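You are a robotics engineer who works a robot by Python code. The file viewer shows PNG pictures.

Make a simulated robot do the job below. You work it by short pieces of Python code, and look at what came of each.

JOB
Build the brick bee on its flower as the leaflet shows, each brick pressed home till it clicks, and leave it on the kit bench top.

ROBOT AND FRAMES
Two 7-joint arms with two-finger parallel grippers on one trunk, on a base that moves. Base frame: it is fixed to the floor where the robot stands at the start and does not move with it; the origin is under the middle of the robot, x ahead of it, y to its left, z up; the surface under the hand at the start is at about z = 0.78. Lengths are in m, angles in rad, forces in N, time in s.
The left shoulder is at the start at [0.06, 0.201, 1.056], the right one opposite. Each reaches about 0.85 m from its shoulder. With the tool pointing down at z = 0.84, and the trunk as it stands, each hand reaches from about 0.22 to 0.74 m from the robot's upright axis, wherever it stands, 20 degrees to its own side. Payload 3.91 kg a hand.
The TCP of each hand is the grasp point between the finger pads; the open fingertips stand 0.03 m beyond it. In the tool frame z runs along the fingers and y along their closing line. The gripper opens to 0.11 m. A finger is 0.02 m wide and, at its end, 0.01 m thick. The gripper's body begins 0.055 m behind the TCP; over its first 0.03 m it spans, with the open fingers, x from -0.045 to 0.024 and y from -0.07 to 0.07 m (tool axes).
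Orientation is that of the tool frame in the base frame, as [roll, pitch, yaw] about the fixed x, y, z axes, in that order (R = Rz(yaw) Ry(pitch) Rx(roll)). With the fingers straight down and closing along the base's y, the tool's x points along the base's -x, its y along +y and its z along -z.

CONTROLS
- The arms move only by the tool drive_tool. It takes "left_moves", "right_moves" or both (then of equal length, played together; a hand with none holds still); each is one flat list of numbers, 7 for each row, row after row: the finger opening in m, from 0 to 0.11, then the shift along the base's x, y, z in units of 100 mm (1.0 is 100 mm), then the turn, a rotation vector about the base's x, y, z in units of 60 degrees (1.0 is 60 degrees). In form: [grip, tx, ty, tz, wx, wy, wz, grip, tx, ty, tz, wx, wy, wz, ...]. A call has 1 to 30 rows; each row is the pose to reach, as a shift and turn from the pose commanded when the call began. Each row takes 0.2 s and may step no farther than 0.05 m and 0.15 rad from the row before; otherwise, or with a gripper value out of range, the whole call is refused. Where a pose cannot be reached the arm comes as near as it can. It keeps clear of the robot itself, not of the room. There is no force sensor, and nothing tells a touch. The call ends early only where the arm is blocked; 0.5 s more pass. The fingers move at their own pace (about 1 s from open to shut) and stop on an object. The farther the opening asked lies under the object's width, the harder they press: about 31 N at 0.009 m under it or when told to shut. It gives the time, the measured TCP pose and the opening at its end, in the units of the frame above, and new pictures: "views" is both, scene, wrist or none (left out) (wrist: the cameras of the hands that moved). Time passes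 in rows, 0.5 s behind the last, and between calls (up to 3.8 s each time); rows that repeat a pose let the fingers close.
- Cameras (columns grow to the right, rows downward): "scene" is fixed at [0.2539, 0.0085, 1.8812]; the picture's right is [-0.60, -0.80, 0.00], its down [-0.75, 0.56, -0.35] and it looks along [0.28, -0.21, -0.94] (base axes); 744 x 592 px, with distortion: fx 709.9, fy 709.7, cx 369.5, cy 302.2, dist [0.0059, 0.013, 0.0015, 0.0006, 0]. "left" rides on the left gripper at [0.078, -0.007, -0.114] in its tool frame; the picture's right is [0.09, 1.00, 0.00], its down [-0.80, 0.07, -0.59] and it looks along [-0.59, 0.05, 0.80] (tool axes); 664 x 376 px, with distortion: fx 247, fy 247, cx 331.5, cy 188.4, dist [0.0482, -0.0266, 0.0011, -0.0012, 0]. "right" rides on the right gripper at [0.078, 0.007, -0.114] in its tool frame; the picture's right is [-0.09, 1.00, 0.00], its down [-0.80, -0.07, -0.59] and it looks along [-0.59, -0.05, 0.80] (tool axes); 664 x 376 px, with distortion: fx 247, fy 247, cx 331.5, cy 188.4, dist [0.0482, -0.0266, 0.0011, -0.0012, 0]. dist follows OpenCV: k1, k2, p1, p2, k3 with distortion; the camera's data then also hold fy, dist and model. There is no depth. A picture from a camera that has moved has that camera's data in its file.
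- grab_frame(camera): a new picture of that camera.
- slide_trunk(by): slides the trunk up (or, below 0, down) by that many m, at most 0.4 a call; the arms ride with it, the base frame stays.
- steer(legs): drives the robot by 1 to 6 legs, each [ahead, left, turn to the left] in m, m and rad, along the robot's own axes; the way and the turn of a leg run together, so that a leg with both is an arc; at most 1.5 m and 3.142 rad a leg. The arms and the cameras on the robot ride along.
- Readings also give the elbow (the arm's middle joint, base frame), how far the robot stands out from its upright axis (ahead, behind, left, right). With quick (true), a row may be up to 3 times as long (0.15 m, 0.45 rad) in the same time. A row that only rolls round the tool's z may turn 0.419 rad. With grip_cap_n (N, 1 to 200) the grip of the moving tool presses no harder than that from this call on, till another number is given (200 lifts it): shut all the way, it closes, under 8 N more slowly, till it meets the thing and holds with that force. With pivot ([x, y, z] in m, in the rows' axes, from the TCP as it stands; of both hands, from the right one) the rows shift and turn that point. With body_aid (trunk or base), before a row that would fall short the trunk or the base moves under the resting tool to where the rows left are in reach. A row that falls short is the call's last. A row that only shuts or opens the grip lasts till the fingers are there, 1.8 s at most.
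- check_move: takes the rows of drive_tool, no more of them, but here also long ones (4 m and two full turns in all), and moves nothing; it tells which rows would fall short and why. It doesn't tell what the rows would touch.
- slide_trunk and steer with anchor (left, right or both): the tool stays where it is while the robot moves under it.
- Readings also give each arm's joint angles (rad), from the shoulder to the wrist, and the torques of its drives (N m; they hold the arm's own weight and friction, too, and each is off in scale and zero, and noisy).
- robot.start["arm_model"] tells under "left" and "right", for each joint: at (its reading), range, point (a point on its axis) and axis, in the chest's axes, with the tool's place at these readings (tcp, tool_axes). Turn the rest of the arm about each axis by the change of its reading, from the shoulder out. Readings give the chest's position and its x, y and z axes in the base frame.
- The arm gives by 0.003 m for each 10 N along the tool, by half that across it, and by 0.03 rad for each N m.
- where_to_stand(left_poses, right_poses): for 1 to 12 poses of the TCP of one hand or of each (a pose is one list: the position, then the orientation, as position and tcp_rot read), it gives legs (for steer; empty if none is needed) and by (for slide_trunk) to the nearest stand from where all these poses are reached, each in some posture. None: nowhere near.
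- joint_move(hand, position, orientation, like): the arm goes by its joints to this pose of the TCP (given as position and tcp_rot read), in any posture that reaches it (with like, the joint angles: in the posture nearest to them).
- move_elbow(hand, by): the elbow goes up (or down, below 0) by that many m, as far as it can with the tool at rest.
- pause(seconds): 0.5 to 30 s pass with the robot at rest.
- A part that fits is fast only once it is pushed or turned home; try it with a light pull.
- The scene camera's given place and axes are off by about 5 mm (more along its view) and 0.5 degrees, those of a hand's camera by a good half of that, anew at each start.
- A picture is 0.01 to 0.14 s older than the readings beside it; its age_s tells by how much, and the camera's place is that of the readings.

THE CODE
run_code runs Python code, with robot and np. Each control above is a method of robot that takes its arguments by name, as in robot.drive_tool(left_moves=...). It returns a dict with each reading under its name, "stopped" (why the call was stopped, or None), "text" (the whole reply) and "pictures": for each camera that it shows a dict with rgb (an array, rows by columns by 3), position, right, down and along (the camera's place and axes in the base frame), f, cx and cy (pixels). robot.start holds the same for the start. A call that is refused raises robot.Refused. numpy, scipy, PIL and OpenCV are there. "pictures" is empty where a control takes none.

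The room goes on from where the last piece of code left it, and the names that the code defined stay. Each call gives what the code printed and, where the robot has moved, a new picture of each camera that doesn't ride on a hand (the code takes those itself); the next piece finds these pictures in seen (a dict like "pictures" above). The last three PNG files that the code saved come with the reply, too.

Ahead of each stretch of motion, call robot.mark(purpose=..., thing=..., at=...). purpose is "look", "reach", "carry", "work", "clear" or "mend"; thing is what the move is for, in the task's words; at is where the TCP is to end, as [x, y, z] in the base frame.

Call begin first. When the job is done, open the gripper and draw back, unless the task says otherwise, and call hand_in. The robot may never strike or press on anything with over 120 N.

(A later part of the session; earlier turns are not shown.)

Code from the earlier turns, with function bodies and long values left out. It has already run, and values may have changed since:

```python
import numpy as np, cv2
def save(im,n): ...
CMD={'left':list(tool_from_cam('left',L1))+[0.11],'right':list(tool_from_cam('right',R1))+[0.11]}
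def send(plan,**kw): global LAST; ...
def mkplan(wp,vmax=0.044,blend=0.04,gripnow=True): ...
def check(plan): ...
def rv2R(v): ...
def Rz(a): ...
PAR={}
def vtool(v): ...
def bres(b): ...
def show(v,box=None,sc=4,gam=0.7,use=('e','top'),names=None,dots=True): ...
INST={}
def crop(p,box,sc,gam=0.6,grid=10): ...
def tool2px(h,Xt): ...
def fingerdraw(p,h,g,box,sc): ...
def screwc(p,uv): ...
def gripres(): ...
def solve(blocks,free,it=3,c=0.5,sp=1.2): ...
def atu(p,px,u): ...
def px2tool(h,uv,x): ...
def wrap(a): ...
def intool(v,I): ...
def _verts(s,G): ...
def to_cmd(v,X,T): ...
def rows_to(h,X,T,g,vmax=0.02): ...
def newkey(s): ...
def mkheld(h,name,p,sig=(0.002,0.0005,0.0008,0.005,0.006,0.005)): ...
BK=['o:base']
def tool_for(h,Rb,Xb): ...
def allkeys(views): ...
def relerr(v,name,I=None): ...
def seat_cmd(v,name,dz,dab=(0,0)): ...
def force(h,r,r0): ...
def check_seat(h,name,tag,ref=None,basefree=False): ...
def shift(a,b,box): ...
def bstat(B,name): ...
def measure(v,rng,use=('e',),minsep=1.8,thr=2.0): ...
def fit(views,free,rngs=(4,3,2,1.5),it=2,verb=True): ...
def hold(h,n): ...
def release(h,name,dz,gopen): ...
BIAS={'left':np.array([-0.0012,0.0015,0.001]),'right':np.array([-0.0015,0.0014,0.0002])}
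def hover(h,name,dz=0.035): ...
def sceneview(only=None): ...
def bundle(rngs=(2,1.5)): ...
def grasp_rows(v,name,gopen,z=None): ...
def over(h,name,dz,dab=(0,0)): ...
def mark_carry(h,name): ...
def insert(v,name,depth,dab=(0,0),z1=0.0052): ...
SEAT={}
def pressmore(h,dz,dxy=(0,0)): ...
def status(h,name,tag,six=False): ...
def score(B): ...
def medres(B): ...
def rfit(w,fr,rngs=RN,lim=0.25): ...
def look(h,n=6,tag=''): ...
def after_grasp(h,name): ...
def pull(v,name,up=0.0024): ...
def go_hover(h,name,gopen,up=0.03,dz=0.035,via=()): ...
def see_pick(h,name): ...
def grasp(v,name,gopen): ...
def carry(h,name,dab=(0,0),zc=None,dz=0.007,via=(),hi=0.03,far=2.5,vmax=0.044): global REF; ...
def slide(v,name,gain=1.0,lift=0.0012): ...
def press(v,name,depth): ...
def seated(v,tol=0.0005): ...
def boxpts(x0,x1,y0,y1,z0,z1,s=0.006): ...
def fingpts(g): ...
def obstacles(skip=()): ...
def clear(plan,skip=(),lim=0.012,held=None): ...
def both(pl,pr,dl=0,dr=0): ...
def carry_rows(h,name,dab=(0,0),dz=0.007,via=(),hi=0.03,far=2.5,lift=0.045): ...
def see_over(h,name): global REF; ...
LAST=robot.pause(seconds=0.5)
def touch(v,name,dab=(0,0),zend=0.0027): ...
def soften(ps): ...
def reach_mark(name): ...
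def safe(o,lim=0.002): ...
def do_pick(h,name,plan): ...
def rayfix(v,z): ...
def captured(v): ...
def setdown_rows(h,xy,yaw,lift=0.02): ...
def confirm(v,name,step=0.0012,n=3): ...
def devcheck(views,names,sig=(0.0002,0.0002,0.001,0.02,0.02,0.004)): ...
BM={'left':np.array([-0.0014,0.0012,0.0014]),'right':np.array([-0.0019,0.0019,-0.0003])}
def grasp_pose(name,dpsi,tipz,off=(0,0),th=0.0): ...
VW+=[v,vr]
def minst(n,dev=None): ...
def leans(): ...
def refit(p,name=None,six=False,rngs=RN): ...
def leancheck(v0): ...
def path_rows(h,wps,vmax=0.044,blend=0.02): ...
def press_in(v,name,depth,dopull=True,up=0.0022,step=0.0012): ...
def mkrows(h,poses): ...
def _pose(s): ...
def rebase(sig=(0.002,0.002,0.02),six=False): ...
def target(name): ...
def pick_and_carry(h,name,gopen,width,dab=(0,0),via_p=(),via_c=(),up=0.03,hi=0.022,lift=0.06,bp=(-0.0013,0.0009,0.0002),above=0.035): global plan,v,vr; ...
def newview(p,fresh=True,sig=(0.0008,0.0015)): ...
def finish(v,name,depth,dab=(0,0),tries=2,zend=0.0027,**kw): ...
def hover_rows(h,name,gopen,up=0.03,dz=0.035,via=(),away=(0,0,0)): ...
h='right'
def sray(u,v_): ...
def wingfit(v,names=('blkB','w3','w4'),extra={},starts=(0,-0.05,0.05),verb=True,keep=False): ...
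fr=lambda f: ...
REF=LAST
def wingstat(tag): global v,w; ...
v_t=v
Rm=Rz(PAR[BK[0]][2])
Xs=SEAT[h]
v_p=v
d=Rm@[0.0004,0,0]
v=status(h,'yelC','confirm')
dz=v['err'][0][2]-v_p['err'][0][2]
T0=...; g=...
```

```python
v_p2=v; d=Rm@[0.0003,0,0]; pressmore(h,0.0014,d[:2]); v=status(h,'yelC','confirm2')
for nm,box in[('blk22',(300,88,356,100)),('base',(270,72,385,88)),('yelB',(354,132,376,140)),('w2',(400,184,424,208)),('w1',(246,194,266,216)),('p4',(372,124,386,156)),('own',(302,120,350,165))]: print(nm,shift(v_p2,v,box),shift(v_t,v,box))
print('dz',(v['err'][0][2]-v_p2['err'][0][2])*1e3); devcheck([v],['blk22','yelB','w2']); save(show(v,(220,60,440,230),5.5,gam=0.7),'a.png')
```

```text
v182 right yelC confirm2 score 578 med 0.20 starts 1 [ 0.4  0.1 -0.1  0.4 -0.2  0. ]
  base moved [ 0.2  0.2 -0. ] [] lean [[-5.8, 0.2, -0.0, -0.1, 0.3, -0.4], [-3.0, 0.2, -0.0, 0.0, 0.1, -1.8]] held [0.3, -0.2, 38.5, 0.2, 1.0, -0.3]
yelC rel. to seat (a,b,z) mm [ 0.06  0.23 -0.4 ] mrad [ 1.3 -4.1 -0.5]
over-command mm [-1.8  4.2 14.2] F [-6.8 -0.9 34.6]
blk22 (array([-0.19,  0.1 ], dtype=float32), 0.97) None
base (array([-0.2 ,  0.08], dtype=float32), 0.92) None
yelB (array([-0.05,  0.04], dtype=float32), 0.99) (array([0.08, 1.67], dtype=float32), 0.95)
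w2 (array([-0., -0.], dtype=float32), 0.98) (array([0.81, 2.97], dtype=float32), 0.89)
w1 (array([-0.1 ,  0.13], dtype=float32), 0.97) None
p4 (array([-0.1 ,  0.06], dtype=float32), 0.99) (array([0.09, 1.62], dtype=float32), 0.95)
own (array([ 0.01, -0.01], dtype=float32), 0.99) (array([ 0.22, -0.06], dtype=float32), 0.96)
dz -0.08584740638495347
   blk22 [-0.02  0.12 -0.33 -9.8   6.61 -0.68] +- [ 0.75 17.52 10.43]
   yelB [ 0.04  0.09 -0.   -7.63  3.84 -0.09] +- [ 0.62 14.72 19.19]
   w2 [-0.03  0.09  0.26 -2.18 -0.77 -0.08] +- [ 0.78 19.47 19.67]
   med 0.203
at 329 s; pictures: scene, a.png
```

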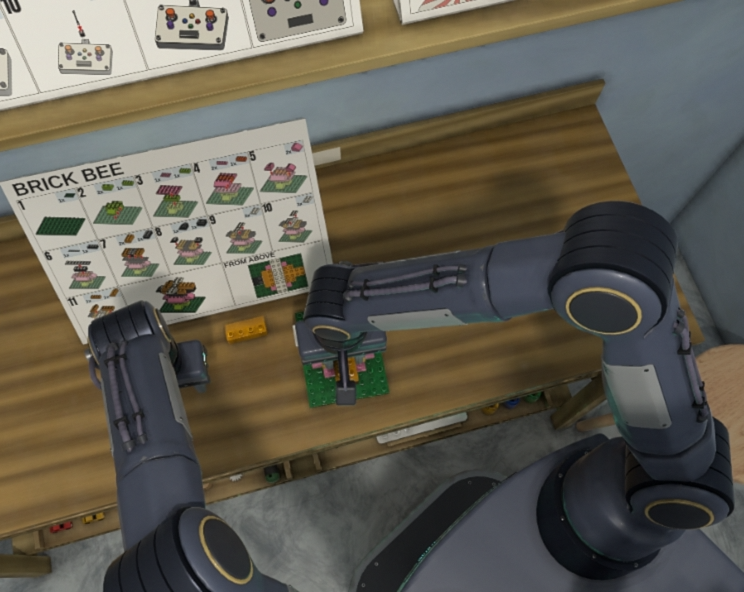

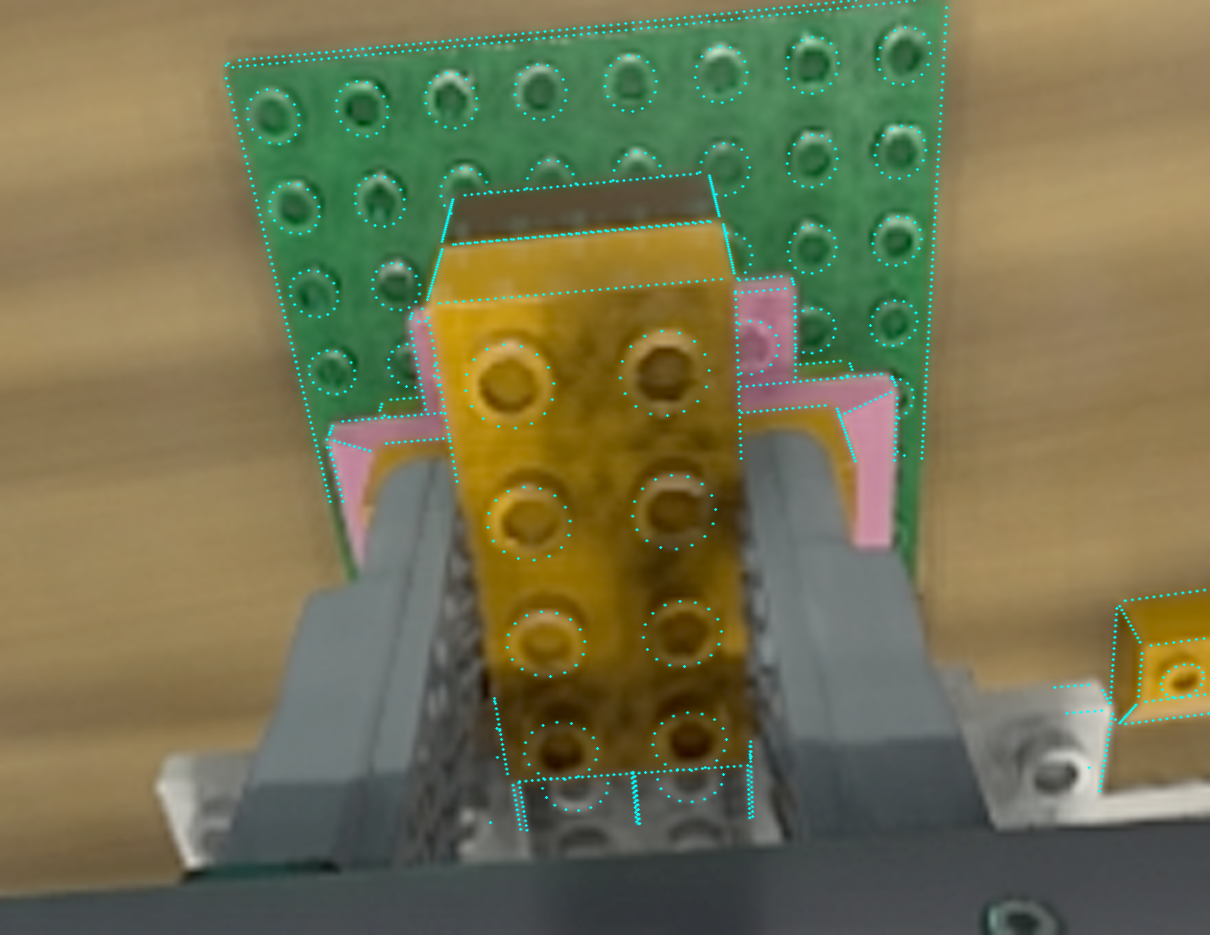

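```python
X0,T0,g=CMD[h]; Xn=SEAT[h]+[0,0,0.0013]; z0=vtool(v)[0][2]; v_s=v
send({h:[(X0+(Xn-X0)*f,T0,g) for f in(0.35,0.7,1.0)]})
w=refit(look(h,tag='yelC pull'),'yelC',six=True); print('rose',(vtool(w)[0][2]-z0)*1e3); save(show(w,(220,60,440,230),5.5,gam=0.7),'a.png')
for nm,box in[('blk22',(300,88,356,100)),('base',(270,72,385,88)),('yelB',(354,132,376,140)),('w2',(400,184,424,208)),('w1',(246,194,266,216)),('p4',(372,124,386,156))]: print(nm,shift(v_s,w,box))
```

```text
v183 right yelC pull score 578 med 0.20 starts 1 [ 0.1  0.1 -0.2  0.   0.   0.1]
  base moved [-0.5 -0.4 -2.4] [ 0.6 -5.8  6. ] lean [[-2.4, 0.8, -0.0, -0.1, 0.2, 0.9], [-1.8, 0.8, 0.0, 0.1, 0.0, -0.5]] held [0.3, -0.2, 38.4, 0.3, 1.1, -0.3]
yelC rel. to seat (a,b,z) mm [-0.05  0.18 -0.09] mrad [-1.3  1.5 -1. ]
rose 1.0875526623654874
blk22 (array([0.06, 0.07], dtype=float32), 0.94)
base (array([0.21, 0.15], dtype=float32), 0.9)
yelB (array([-0.09, -0.  ], dtype=float32), 0.99)
w2 (array([0.  , 0.03], dtype=float32), 1.0)
w1 (array([ 0.02, -0.07], dtype=float32), 0.99)
p4 (array([0.04, 0.02], dtype=float32), 0.99)
at 330 s; pictures: scene, a.png
```

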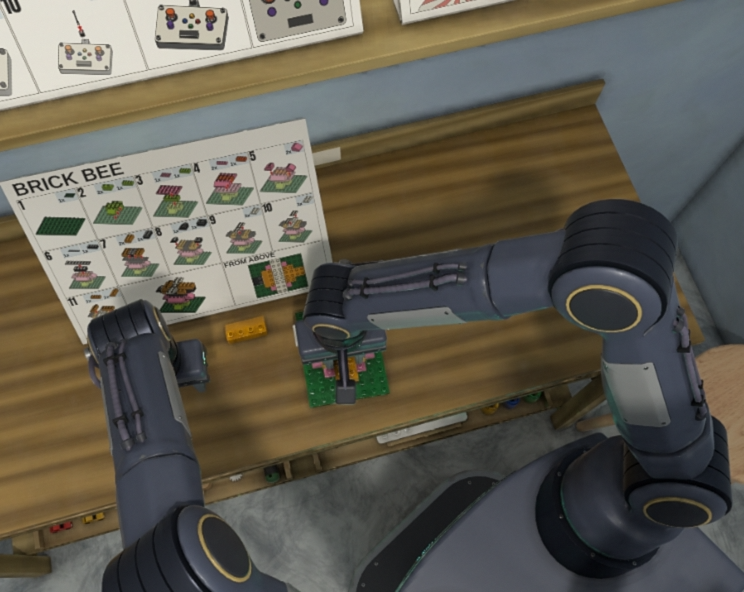

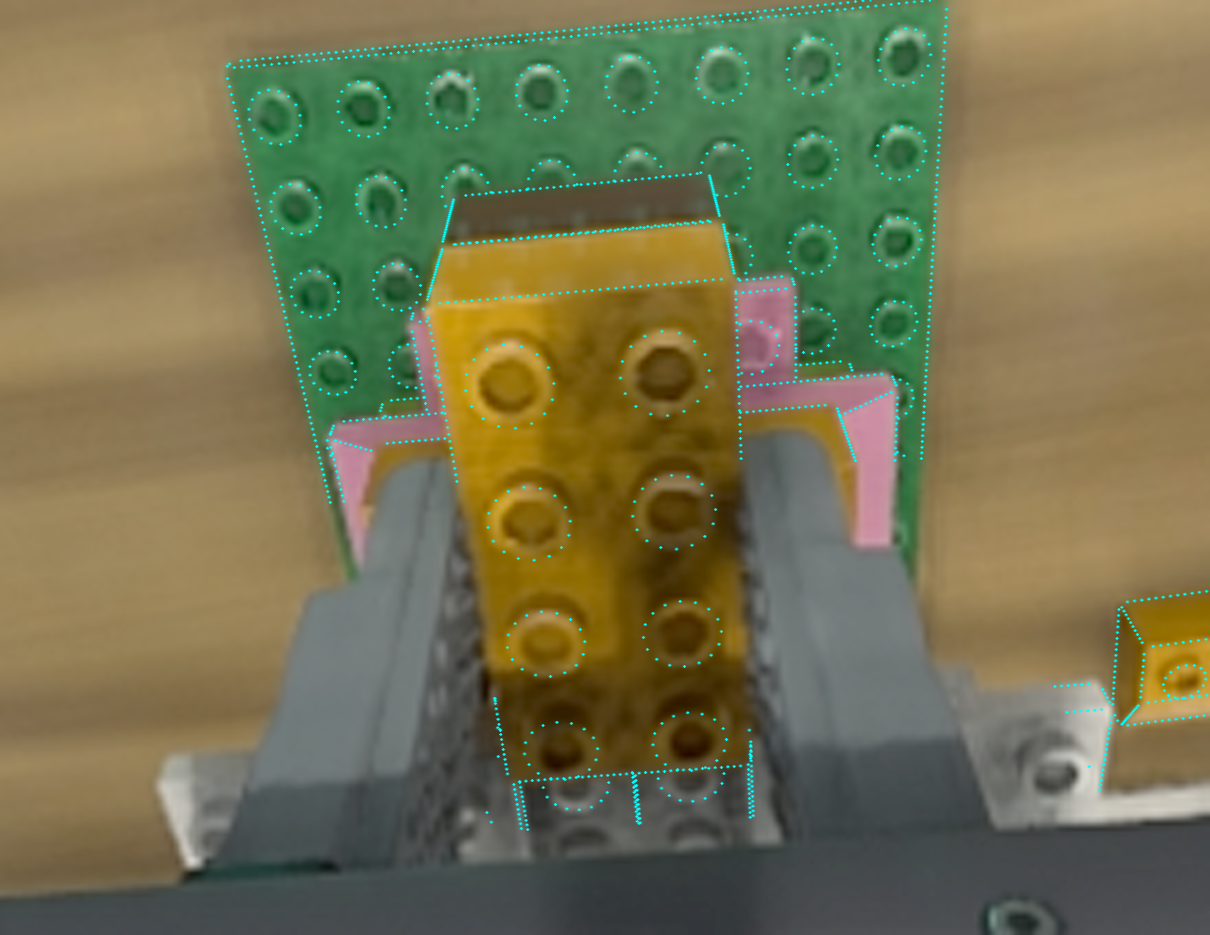

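```python
release(h,'yelC',0.001,0.046)
q=PAR[BK[0]]; Rm=Rz(q[2]); M0=np.array([q[0],q[1],0])
X0,T0,g=CMD['right']; RR=M0+Rm@[-0.06,-0.215,0]+[0,0,0.925]
pr=mkplan({'right':[(X0+[0,0,0.04]+Rm@[-0.004,0,0],T0,g),(M0+Rm@[-0.06,-0.10,0]+[0,0,0.972],T0,g),(RR,T0,g)]},blend=0.02)['right']
BIAS['left']=np.array([-0.002,0.0018,0.0014]); XL,TL,gl=CMD['left']; X,T=hover('left','yelS',0.0); print(INST['yelS'].pose()[1],X,np.degrees(np.arctan2(-T[1,0],-T[0,0])))
pl=mkplan({'left':[(np.r_[X[:2]+[-0.012,0.022],X[2]+0.065],T,0.08),(np.r_[X[:2],X[2]+0.032],T,0.08),(X,T,0.08)]},blend=0.015)['left']; pl=pl[:-1]+[(X+[0,0,0.001],T,0.08),(X,T,0.08)]
print(len(pl),len(pr)); plan=both(pl,pr,4,0); o=clear(plan,lim=0.04); c=check(plan)
print(np.array([np.r_[a[0],a[2],b[0]] for a,b in zip(plan['left'],plan['right'])]).round(3))
```

```text
[ 0.66387219 -0.0557071   0.77843447] [ 0.66494051 -0.05714385  0.81403447] -21.300396563976026
9 10
  near: {'l:fing-w2': '30.7@9/13', 'l:hull-w2': '27.3@10/13', 'l:fing-yelS': '8.1@10/13', 'l:fing-base': '25.7@11/13', 'l:fing-bench': '7.0@13/13', 'l:fing-w4': '39.4@11/13', 'l:fing-leaflet': '29.0@13/13', 'l:fing-p4R': '39.6@13/13', 'r:fing-blkA': '33.6@1/13', 'r:fing-blkP': '27.2@1/13', 'r:fing-blkB': '20.8@1/13', 'r:fing-yelB': '8.1@1/13', 'r:fing-blk22': '8.1@1/13', 'r:fing-w4': '20.8@1/13', 'r:fing-w3': '20.7@1/13', 'r:fing-w2': '19.9@1/13', 'r:fing-w1': '20.1@1/13', 'r:fing-yelC': '5.9@2/13'}
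  hands gap 0.125
every row is in reach
[[ 0.6    0.07   0.93   0.044  0.501 -0.139  0.942]
 [ 0.6    0.07   0.93   0.044  0.497 -0.14   0.964]
 [ 0.6    0.07   0.93   0.044  0.481 -0.164  0.972]
 [ 0.6    0.07   0.93   0.044  0.461 -0.197  0.972]
 [ 0.604  0.061  0.926  0.08   0.442 -0.229  0.968]
 [ 0.615  0.04   0.916  0.08   0.426 -0.261  0.955]
 [ 0.632  0.007  0.9    0.08   0.412 -0.29   0.942]
 [ 0.649 -0.026  0.883  0.08   0.403 -0.31   0.932]
 [ 0.661 -0.049  0.858  0.08   0.397 -0.323  0.927]
 [ 0.665 -0.057  0.835  0.08   0.395 -0.327  0.925]
 [ 0.665 -0.057  0.819  0.08   0.395 -0.327  0.925]
 [ 0.665 -0.057  0.815  0.08   0.395 -0.327  0.925]
 [ 0.665 -0.057  0.814  0.08   0.395 -0.327  0.925]]
at 331 s; pictures: scene
```

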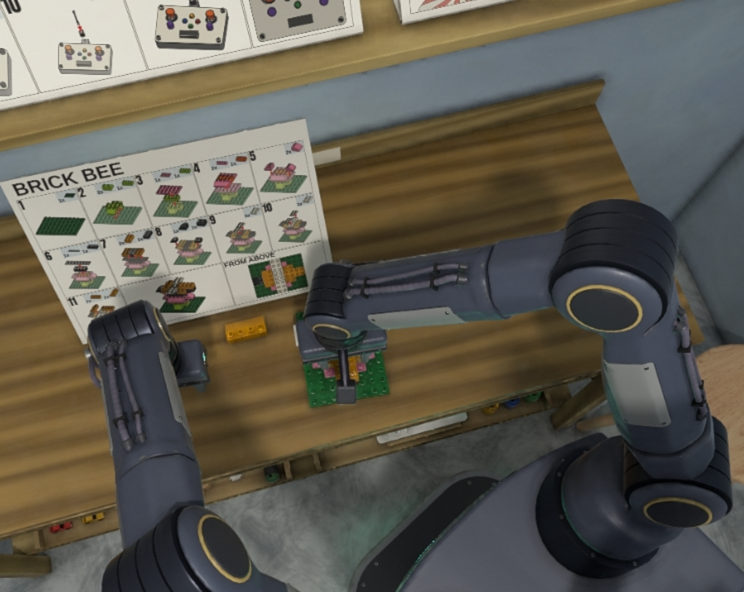

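```python
plan=both(pl,pr,2,0); o=clear(plan,lim=0.02); c=check(plan); assert safe(o) and 'every row' in c['text']
h='left'; vr=do_pick(h,'yelS',plan); save(show(vr,(190,50,470,230),4.6),'a.png'); print(LAST['left_gripper_width'],LAST['right_gripper_width'])
```

```text
near: {'l:fing-yelS': '8.1@8/11', 'l:fing-bench': '7.0@11/11', 'r:fing-yelB': '8.1@1/11', 'r:fing-blk22': '8.1@1/11', 'r:fing-w2': '19.9@1/11', 'r:fing-yelC': '5.9@2/11'}
  hands gap 0.125
every row is in reach
v184 left yelS held score 362 med 0.20 starts 1 [-0.6 -0.   1.1  1.1 -0.   1.6]
  g 0.0625 held [-1.12, -0.03, 36.98, -0.75, -2.53, 1.0] true-cmd [-2.04  2.07  1.79]
0.0625 0.0465
at 335 s; pictures: scene, a.png
```

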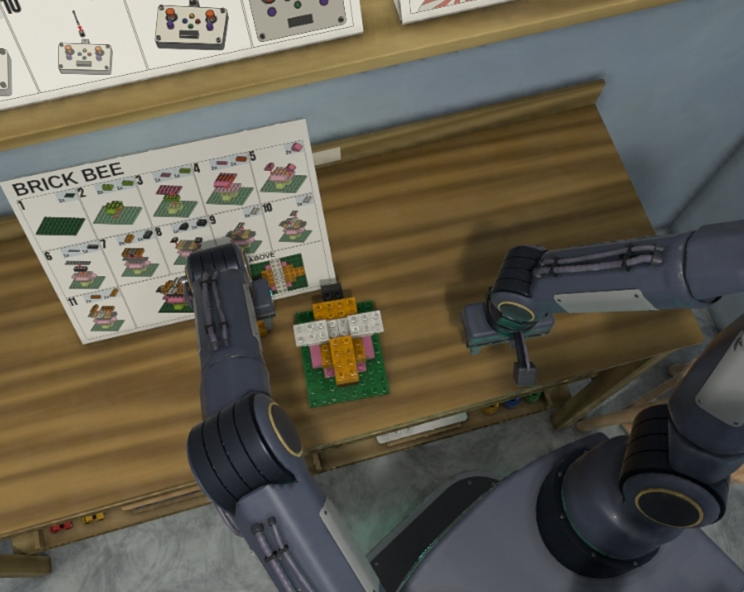

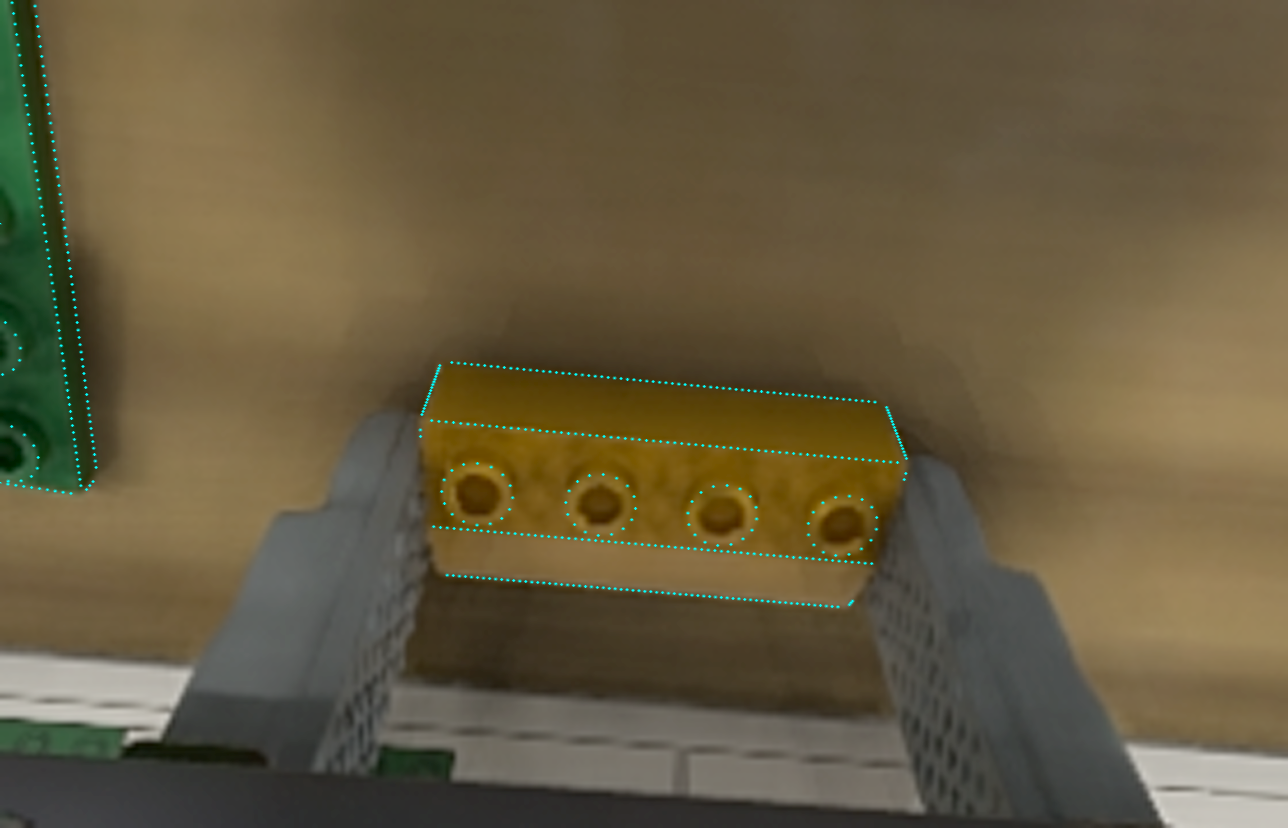

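```python
BIAS[h]=BM[h].copy(); via=M0+Rm@[0.052,0.105,0]
plan={h:soften(carry_rows(h,'yelS',(0.0024,0),hi=0.024,lift=0.08,via=[((via[0],via[1]),0.6)]))}
o=clear(plan,lim=0.02); c=check(plan); print(np.array([r[0] for r in plan[h]]).round(3))
assert safe(o) and 'every row' in c['text']
mark_carry(h,'yelS'); send(plan); v=see_over(h,'yelS'); save(show(v,(150,0,510,230),3.7,gam=0.7),'a.png')
```

```text
near: {'l:fing-bench': '10.4@1/13', 'l:held-bench': '3.3@1/13', 'l:held-w4': '2.8@13/13', 'l:held-w2': '2.8@13/13', 'l:held-blkB': '3.0@13/13', 'l:held-yelA': '3.0@13/13', 'l:fing-w2': '7.4@13/13', 'l:fing-w1': '7.5@13/13', 'l:held-w3': '2.8@13/13', 'l:held-w1': '2.8@13/13', 'l:held-blkS': '3.1@13/13', 'l:fing-w4': '7.4@13/13', 'l:fing-w3': '7.5@13/13', 'l:fing-blkB': '10.0@13/13', 'l:fing-yelA': '10.0@13/13', 'l:fing-blkS': '15.4@9/13'}
  hands gap 0.117
every row is in reach
[[ 0.665 -0.057  0.824]
 [ 0.665 -0.057  0.849]
 [ 0.664 -0.058  0.888]
 [ 0.65  -0.071  0.922]
 [ 0.633 -0.09   0.95 ]
 [ 0.611 -0.121  0.953]
 [ 0.592 -0.151  0.953]
 [ 0.579 -0.172  0.952]
 [ 0.574 -0.174  0.941]
 [ 0.574 -0.174  0.938]
 [ 0.574 -0.174  0.937]
 [ 0.574 -0.174  0.936]
 [ 0.574 -0.174  0.936]]
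v185 left yelS over score 681 med 0.24 starts 1 [ 0.1 -0.  -0.2  0.1 -0.1  0. ]
  base moved [-0.5  0.2 -3.3] [] lean [[-4.8, 0.2, -0.0, -0.0, 0.2, -0.2], [-4.6, 0.1, -0.0, 0.0, 0.1, -0.5]] held [-1.3, -0.1, 37.0, -0.3, -0.9, 0.7]
yelS rel. to seat (a,b,z) mm [1.97 0.49 6.59] mrad [-1.2  3.6  1.1]
  true-cmd [-2.07  2.27  1.06]
at 339 s; pictures: scene, a.png
```

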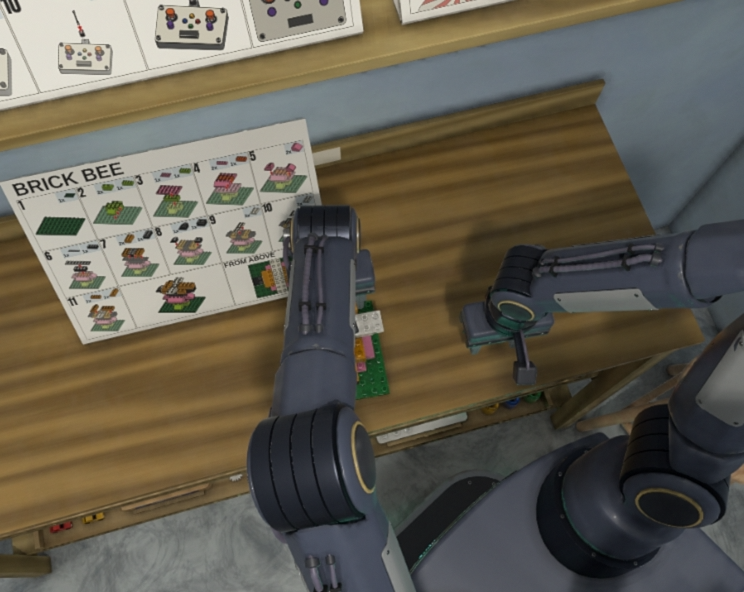

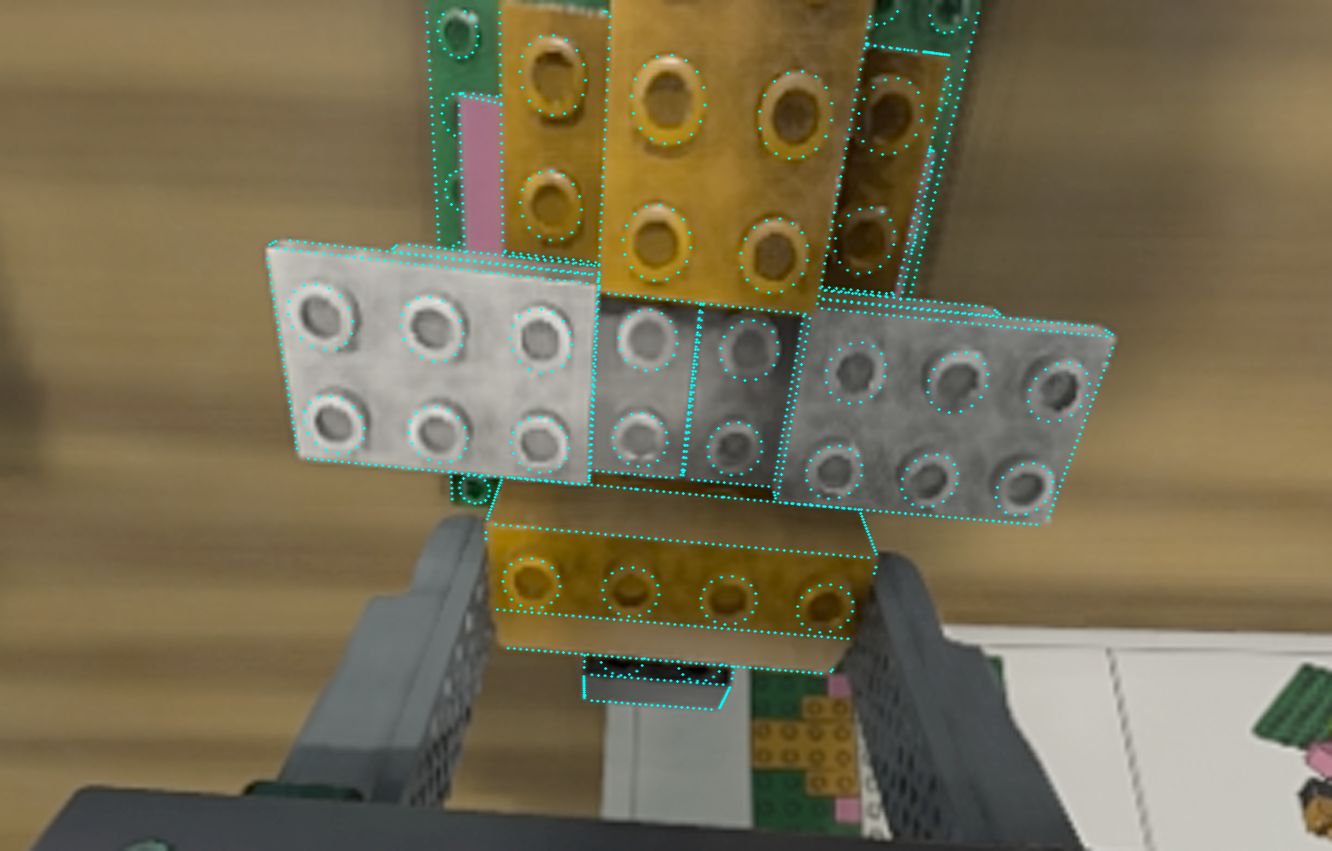

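```python
v_o=v; v=touch(v,'yelS',(0.0001,0),0.0027); print(captured(v)); save(show(v,(200,60,470,220),5,gam=0.7),'a.png'); v_t=v
```

```text
v186 left yelS touch score 660 med 0.25 starts 1 [-0.1  0.3  0.8  0.3 -0.1 -0. ]
  base moved [ 0.2 -1.2 -1.6] [] lean [[-6.0, -0.0, -0.0, -0.0, 0.2, 0.2], [-5.0, 0.0, -0.1, 0.0, 0.1, 0.1]] held [-1.3, -0.1, 37.1, -0.7, -2.0, 1.4]
yelS rel. to seat (a,b,z) mm [ 0.1  -0.12  3.82] mrad [-3.7 -5.4  1. ]
over-command mm [-0.5  0.1  0.8] F [-0.9  0.3  2.2]
  lateral if captured [ 0.2  -0.11]
True
at 340 s; pictures: scene, a.png
```

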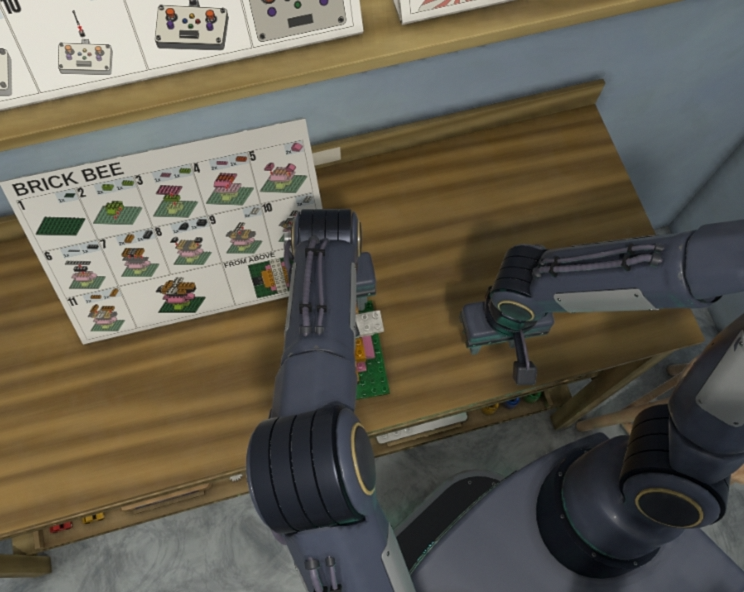

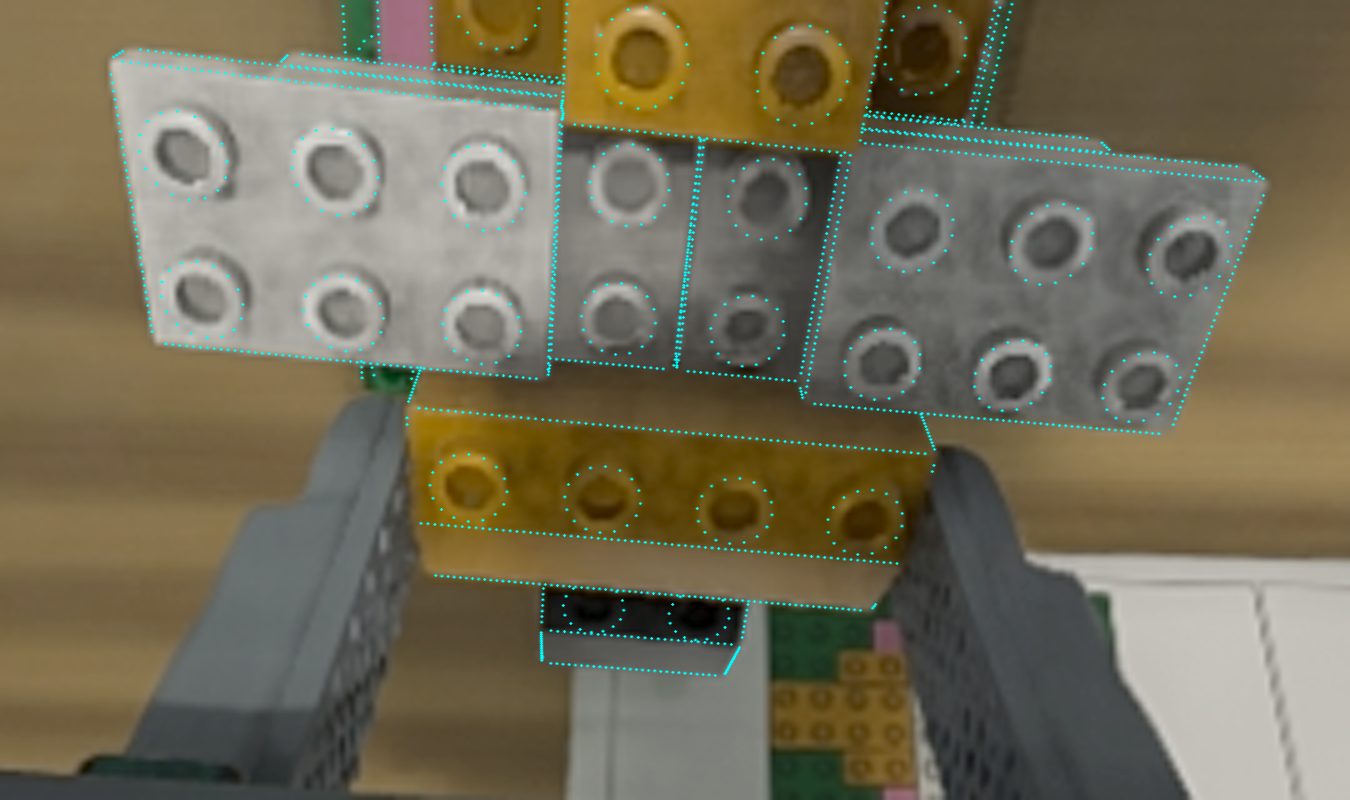

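```python
v=press(v,'yelS',0.0128); print('F model',(Rm.T@force(h,LAST,REF)[0]).round(1),rayfix(v,0)*1e3); save(show(v,(200,60,470,220),5,gam=0.7),'a.png'); v_p=v
```

```text
v187 left yelS pressed score 684 med 0.24 starts 1 [ 0.3  0.   0.7  0.1 -0.4 -0. ]
  base moved [-1.1 -0.   0.4] [] lean [[-5.4, 3.5, -0.0, -0.0, 0.2, 0.1], [-4.3, 2.8, -0.0, 0.1, 0.1, -0.1]] held [-1.3, -0.1, 37.1, -0.8, -3.1, 1.2]
yelS rel. to seat (a,b,z) mm [ 0.12 -0.07  0.28] mrad [-8.9 -9.5  1.1]
over-command mm [-1.2  0.1 12.6] F [-3.9  2.7 27.7]
F model [-4.7  0.8 27.7] [ 0.2993238  -0.05776347  0.        ]
at 342 s; pictures: scene, a.png
```

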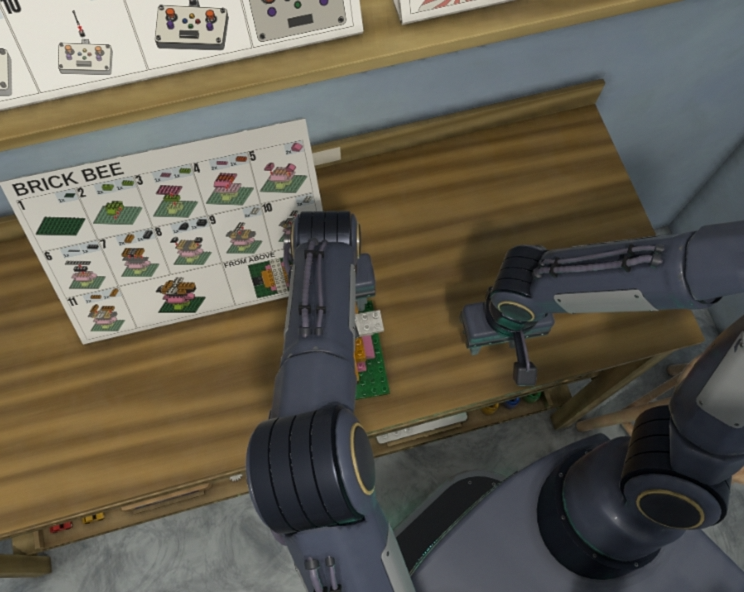

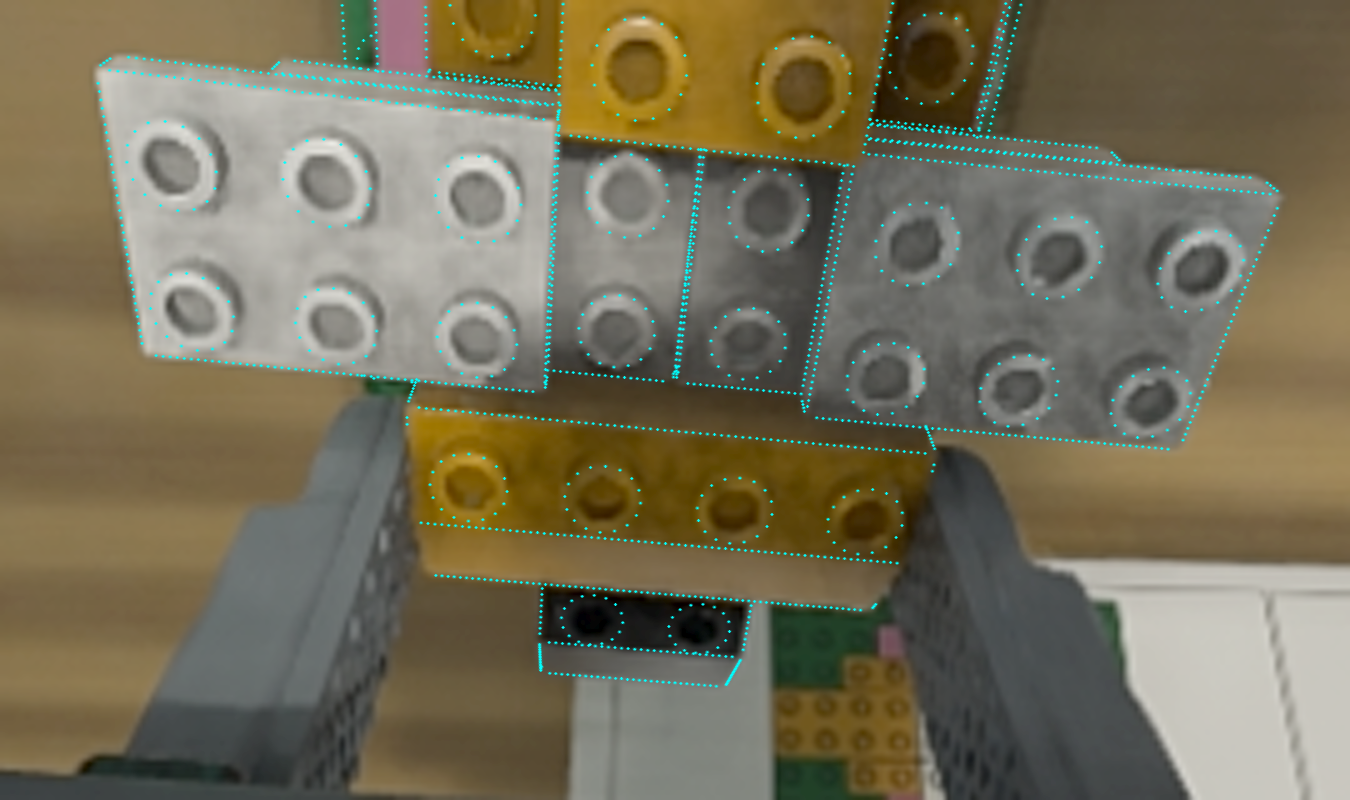

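```python
X0,T0,g=CMD[h]; T1=rv2R(Rm@[0.002,0.008,0])@T0; d=Rm@[-0.0018,0,0]
send({h:[(X0+d*0.6+[0,0,-0.0012],rv2R(Rm@[0.001,0.004,0])@T0,g),(X0+d+[0,0,-0.0028],T1,g)]})
v=status(h,'yelS','confirm'); print('F model',(Rm.T@force(h,LAST,REF)[0]).round(1),rayfix(v,0)*1e3); save(show(v,(200,60,470,220),5,gam=0.7),'a.png')
BX=[('w1',(222,80,305,128)),('w2',(372,96,445,140)),('yelC',(315,62,372,88)),('blkS',(306,180,352,200)),('own',(284,148,380,176))]
for nm,box in BX: print(nm,shift(v_p,v,box))
v_p2=v
```

```text
v188 left yelS confirm score 682 med 0.25 starts 1 [-0.2 -0.   1.1  0.2 -0.2  0. ]
  base moved [ 0.9  0.  -0.8] [] lean [[-5.6, 2.9, -0.0, -0.0, 0.2, 0.1], [-4.2, 2.4, -0.0, 0.1, 0.1, -0.1]] held [-1.3, -0.0, 37.1, -0.4, -2.8, 0.7]
yelS rel. to seat (a,b,z) mm [ 0.17 -0.02  0.14] mrad [-7.  -9.5  1.7]
over-command mm [ 1.3 -0.7 15.2] F [-1.1  0.7 30.7]
F model [-1.3  0.2 30.7] [ 0.2650803  -0.01377002  0.        ]
w1 (array([-0.07,  0.09], dtype=float32), 0.99)
w2 (array([ 0.06, -0.02], dtype=float32), 0.98)
yelC (array([0.07, 0.02], dtype=float32), 0.98)
blkS (array([-0.07,  0.13], dtype=float32), 0.99)
own (array([0.  , 0.11], dtype=float32), 0.94)
at 342 s; pictures: scene, a.png
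```

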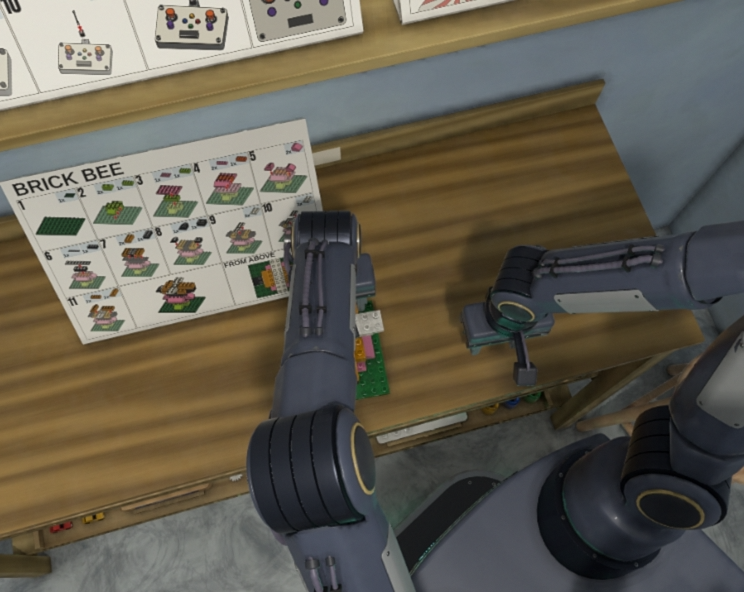

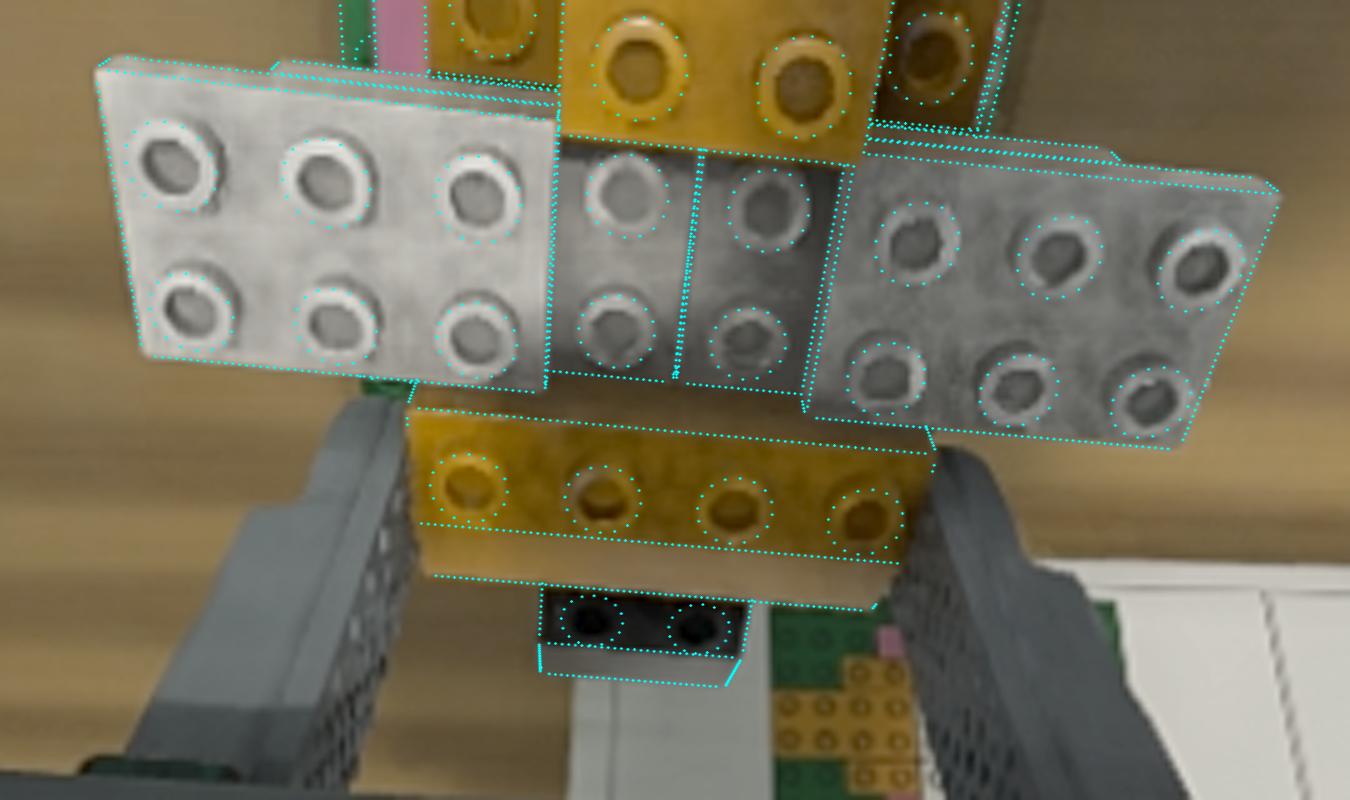

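```python
X0,T0,g=CMD[h]; T1=rv2R(Rm@[0,0.008,0])@T0; d=Rm@[-0.0003,0,0]
send({h:[(X0+d*0.5+[0,0,-0.0014],rv2R(Rm@[0,0.004,0])@T0,g),(X0+d+[0,0,-0.0028],T1,g)]})
v=status(h,'yelS','confirm2'); print('F model',(Rm.T@force(h,LAST,REF)[0]).round(1),rayfix(v,0)*1e3)
for nm,box in BX: print(nm,shift(v_p2,v,box))
v_p3=v
pr_=look('right',n=10,tag='side'); save(crop(pr_,(440,90,664,300),5),'a.png')
```

```text
v189 left yelS confirm2 score 684 med 0.24 starts 1 [-0.  -0.2  1.   0.  -0.3  0. ]
  base moved [0.2 0.6 0.1] [] lean [[-5.1, 3.6, -0.0, -0.0, 0.2, 0.3], [-4.3, 3.0, -0.1, 0.1, 0.1, 0.5]] held [-1.4, -0.0, 37.0, 0.1, -0.9, -0.2]
yelS rel. to seat (a,b,z) mm [ 0.36  0.06 -0.29] mrad [-3.5 -2.3  2.2]
over-command mm [ 2.  -0.4 17.5] F [-0.4  2.3 38.6]
F model [-1.4  1.9 38.6] [0.17660437 0.03956391 0.        ]
w1 (array([-0.32,  0.09], dtype=float32), 0.97)
w2 (array([ 0.08, -0.1 ], dtype=float32), 0.97)
yelC (array([ 0.08, -0.18], dtype=float32), 0.97)
blkS (array([-0.1 ,  0.44], dtype=float32), 0.97)
own (array([-0.05,  0.37], dtype=float32), 0.88)
at 343 s; pictures: scene, a.png
```

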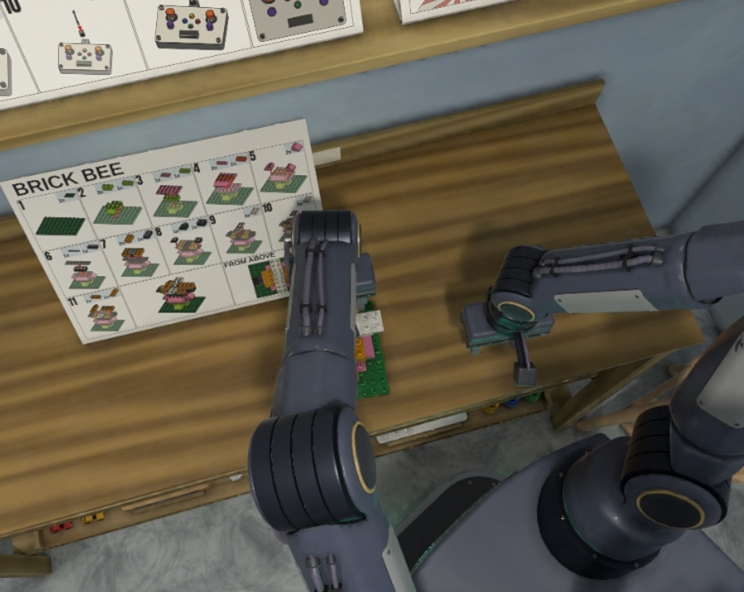

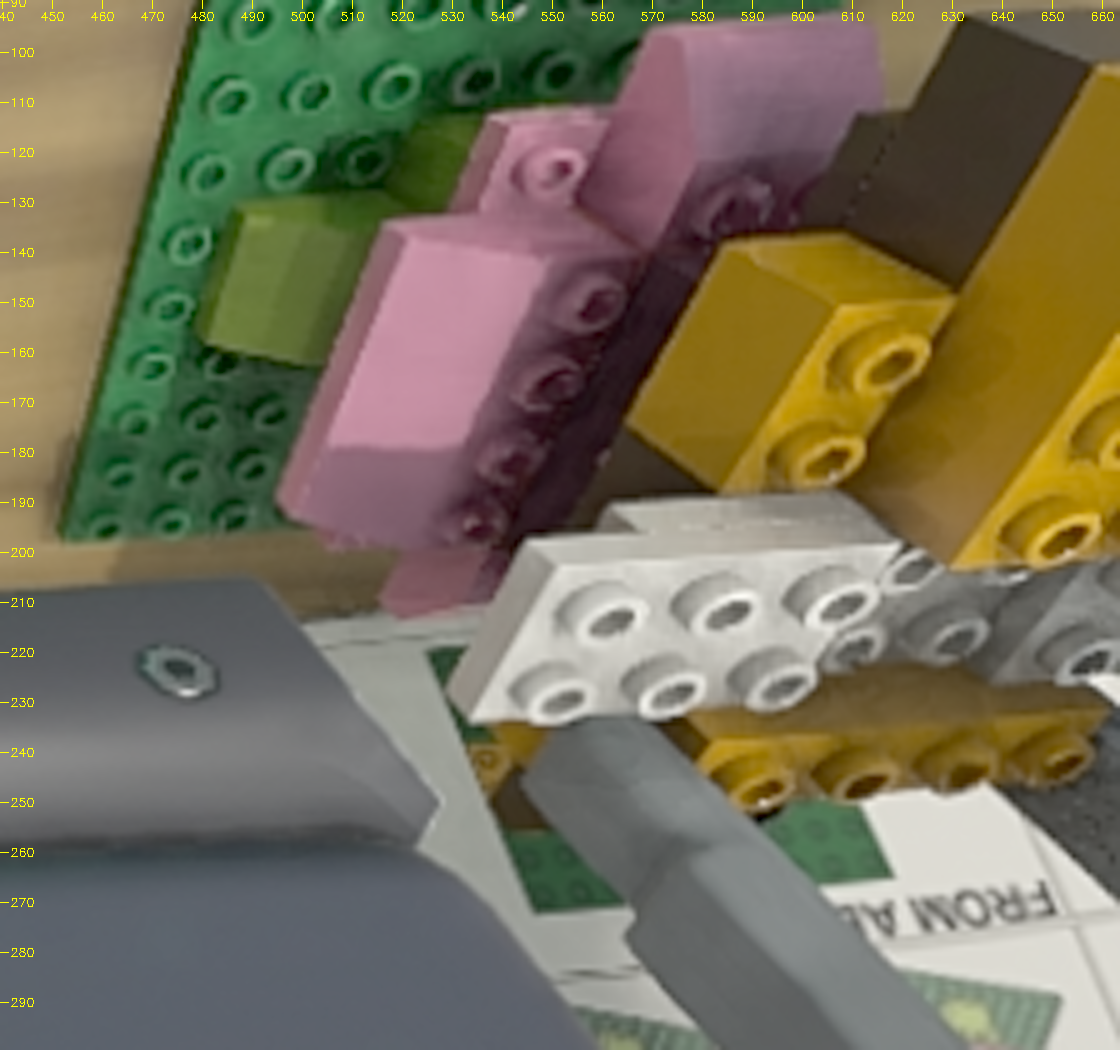

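```python
vs=list(VW.values()) if isinstance(VW,dict) else list(VW)
for u in vs:
    if 'err' in u and u.get('tag') and not u['tag'].endswith('over'):
        try: oc=(vtool(u)[0]-u['cmd'][0])*1e3
        except Exception as e: oc=np.zeros(3)
        print(u['key'],u['h'][0],u['tag'].ljust(16),'err',(u['err'][0]*1e3).round(2),'rv',(u['err'][1]*1e3).round(0),'true-cmd z %.1f'%oc[2],'cmdz %.1f'%(u['cmd'][0][2]*1e3),'med %.2f'%u.get('med',0))
```

```text
v24 r limeB press3     err [0.03 0.06 0.08] rv [-4. -1. -0.] true-cmd z 12.3 cmdz 810.0 med 0.00
v37 l ls1 press2       err [ 0.    0.04 -0.21] rv [ 4.  0. -2.] true-cmd z 7.8 cmdz 815.2 med 0.19
v44 l ls2 pressed      err [-0.12  0.1   0.28] rv [-0. -7. -4.] true-cmd z 9.3 cmdz 813.5 med 0.22
v49 r limeA pressed    err [0.18 0.19 0.23] rv [ 1. -5.  0.] true-cmd z 11.5 cmdz 829.4 med 0.18
v55 r pinkP pressed    err [0.11 0.22 0.29] rv [-1.  5. -0.] true-cmd z 11.5 cmdz 843.4 med 0.20
v62 r orange pressed   err [ 0.44  0.12 -0.56] rv [1. 5. 0.] true-cmd z 11.0 cmdz 855.5 med 0.20
v72 l p4L pressed3     err [-0.01 -0.13 -0.16] rv [2. 3. 2.] true-cmd z 9.9 cmdz 856.5 med 0.20
v97 r p2R pressed      err [-0.36 -0.03 -0.38] rv [-8. -5.  0.] true-cmd z 4.5 cmdz 863.1 med 0.23
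v102 r blkA confirm     err [ 0.61  0.02 -0.49] rv [-4.  1.  2.] true-cmd z 12.7 cmdz 872.1 med 0.21
v110 r blkP pressed     err [ 0.36  0.35 -0.21] rv [-5. -3. -1.] true-cmd z 11.8 cmdz 887.9 med 0.19
v116 r blkB pressed     err [ 0.58  0.04 -0.54] rv [-2. -1. -2.] true-cmd z 12.1 cmdz 898.7 med 0.21
v122 r yelA confirm     err [-0.1   0.1   0.07] rv [-4.  1.  2.] true-cmd z 9.1 cmdz 901.7 med 0.22
v128 r yelB confirm     err [ 0.03  0.06 -0.26] rv [-1. -5.  0.] true-cmd z 10.0 cmdz 900.4 med 0.20
v137 r blkS pressed     err [ 0.61  0.1  -0.78] rv [ 4. -4.  1.] true-cmd z 4.8 cmdz 905.3 med 0.21
v143 r blk22 confirm    err [ 0.5   0.23 -0.81] rv [ 1.  0. -2.] true-cmd z 5.0 cmdz 905.5 med 0.16
at 343 s; pictures: none, as the robot has not moved
```

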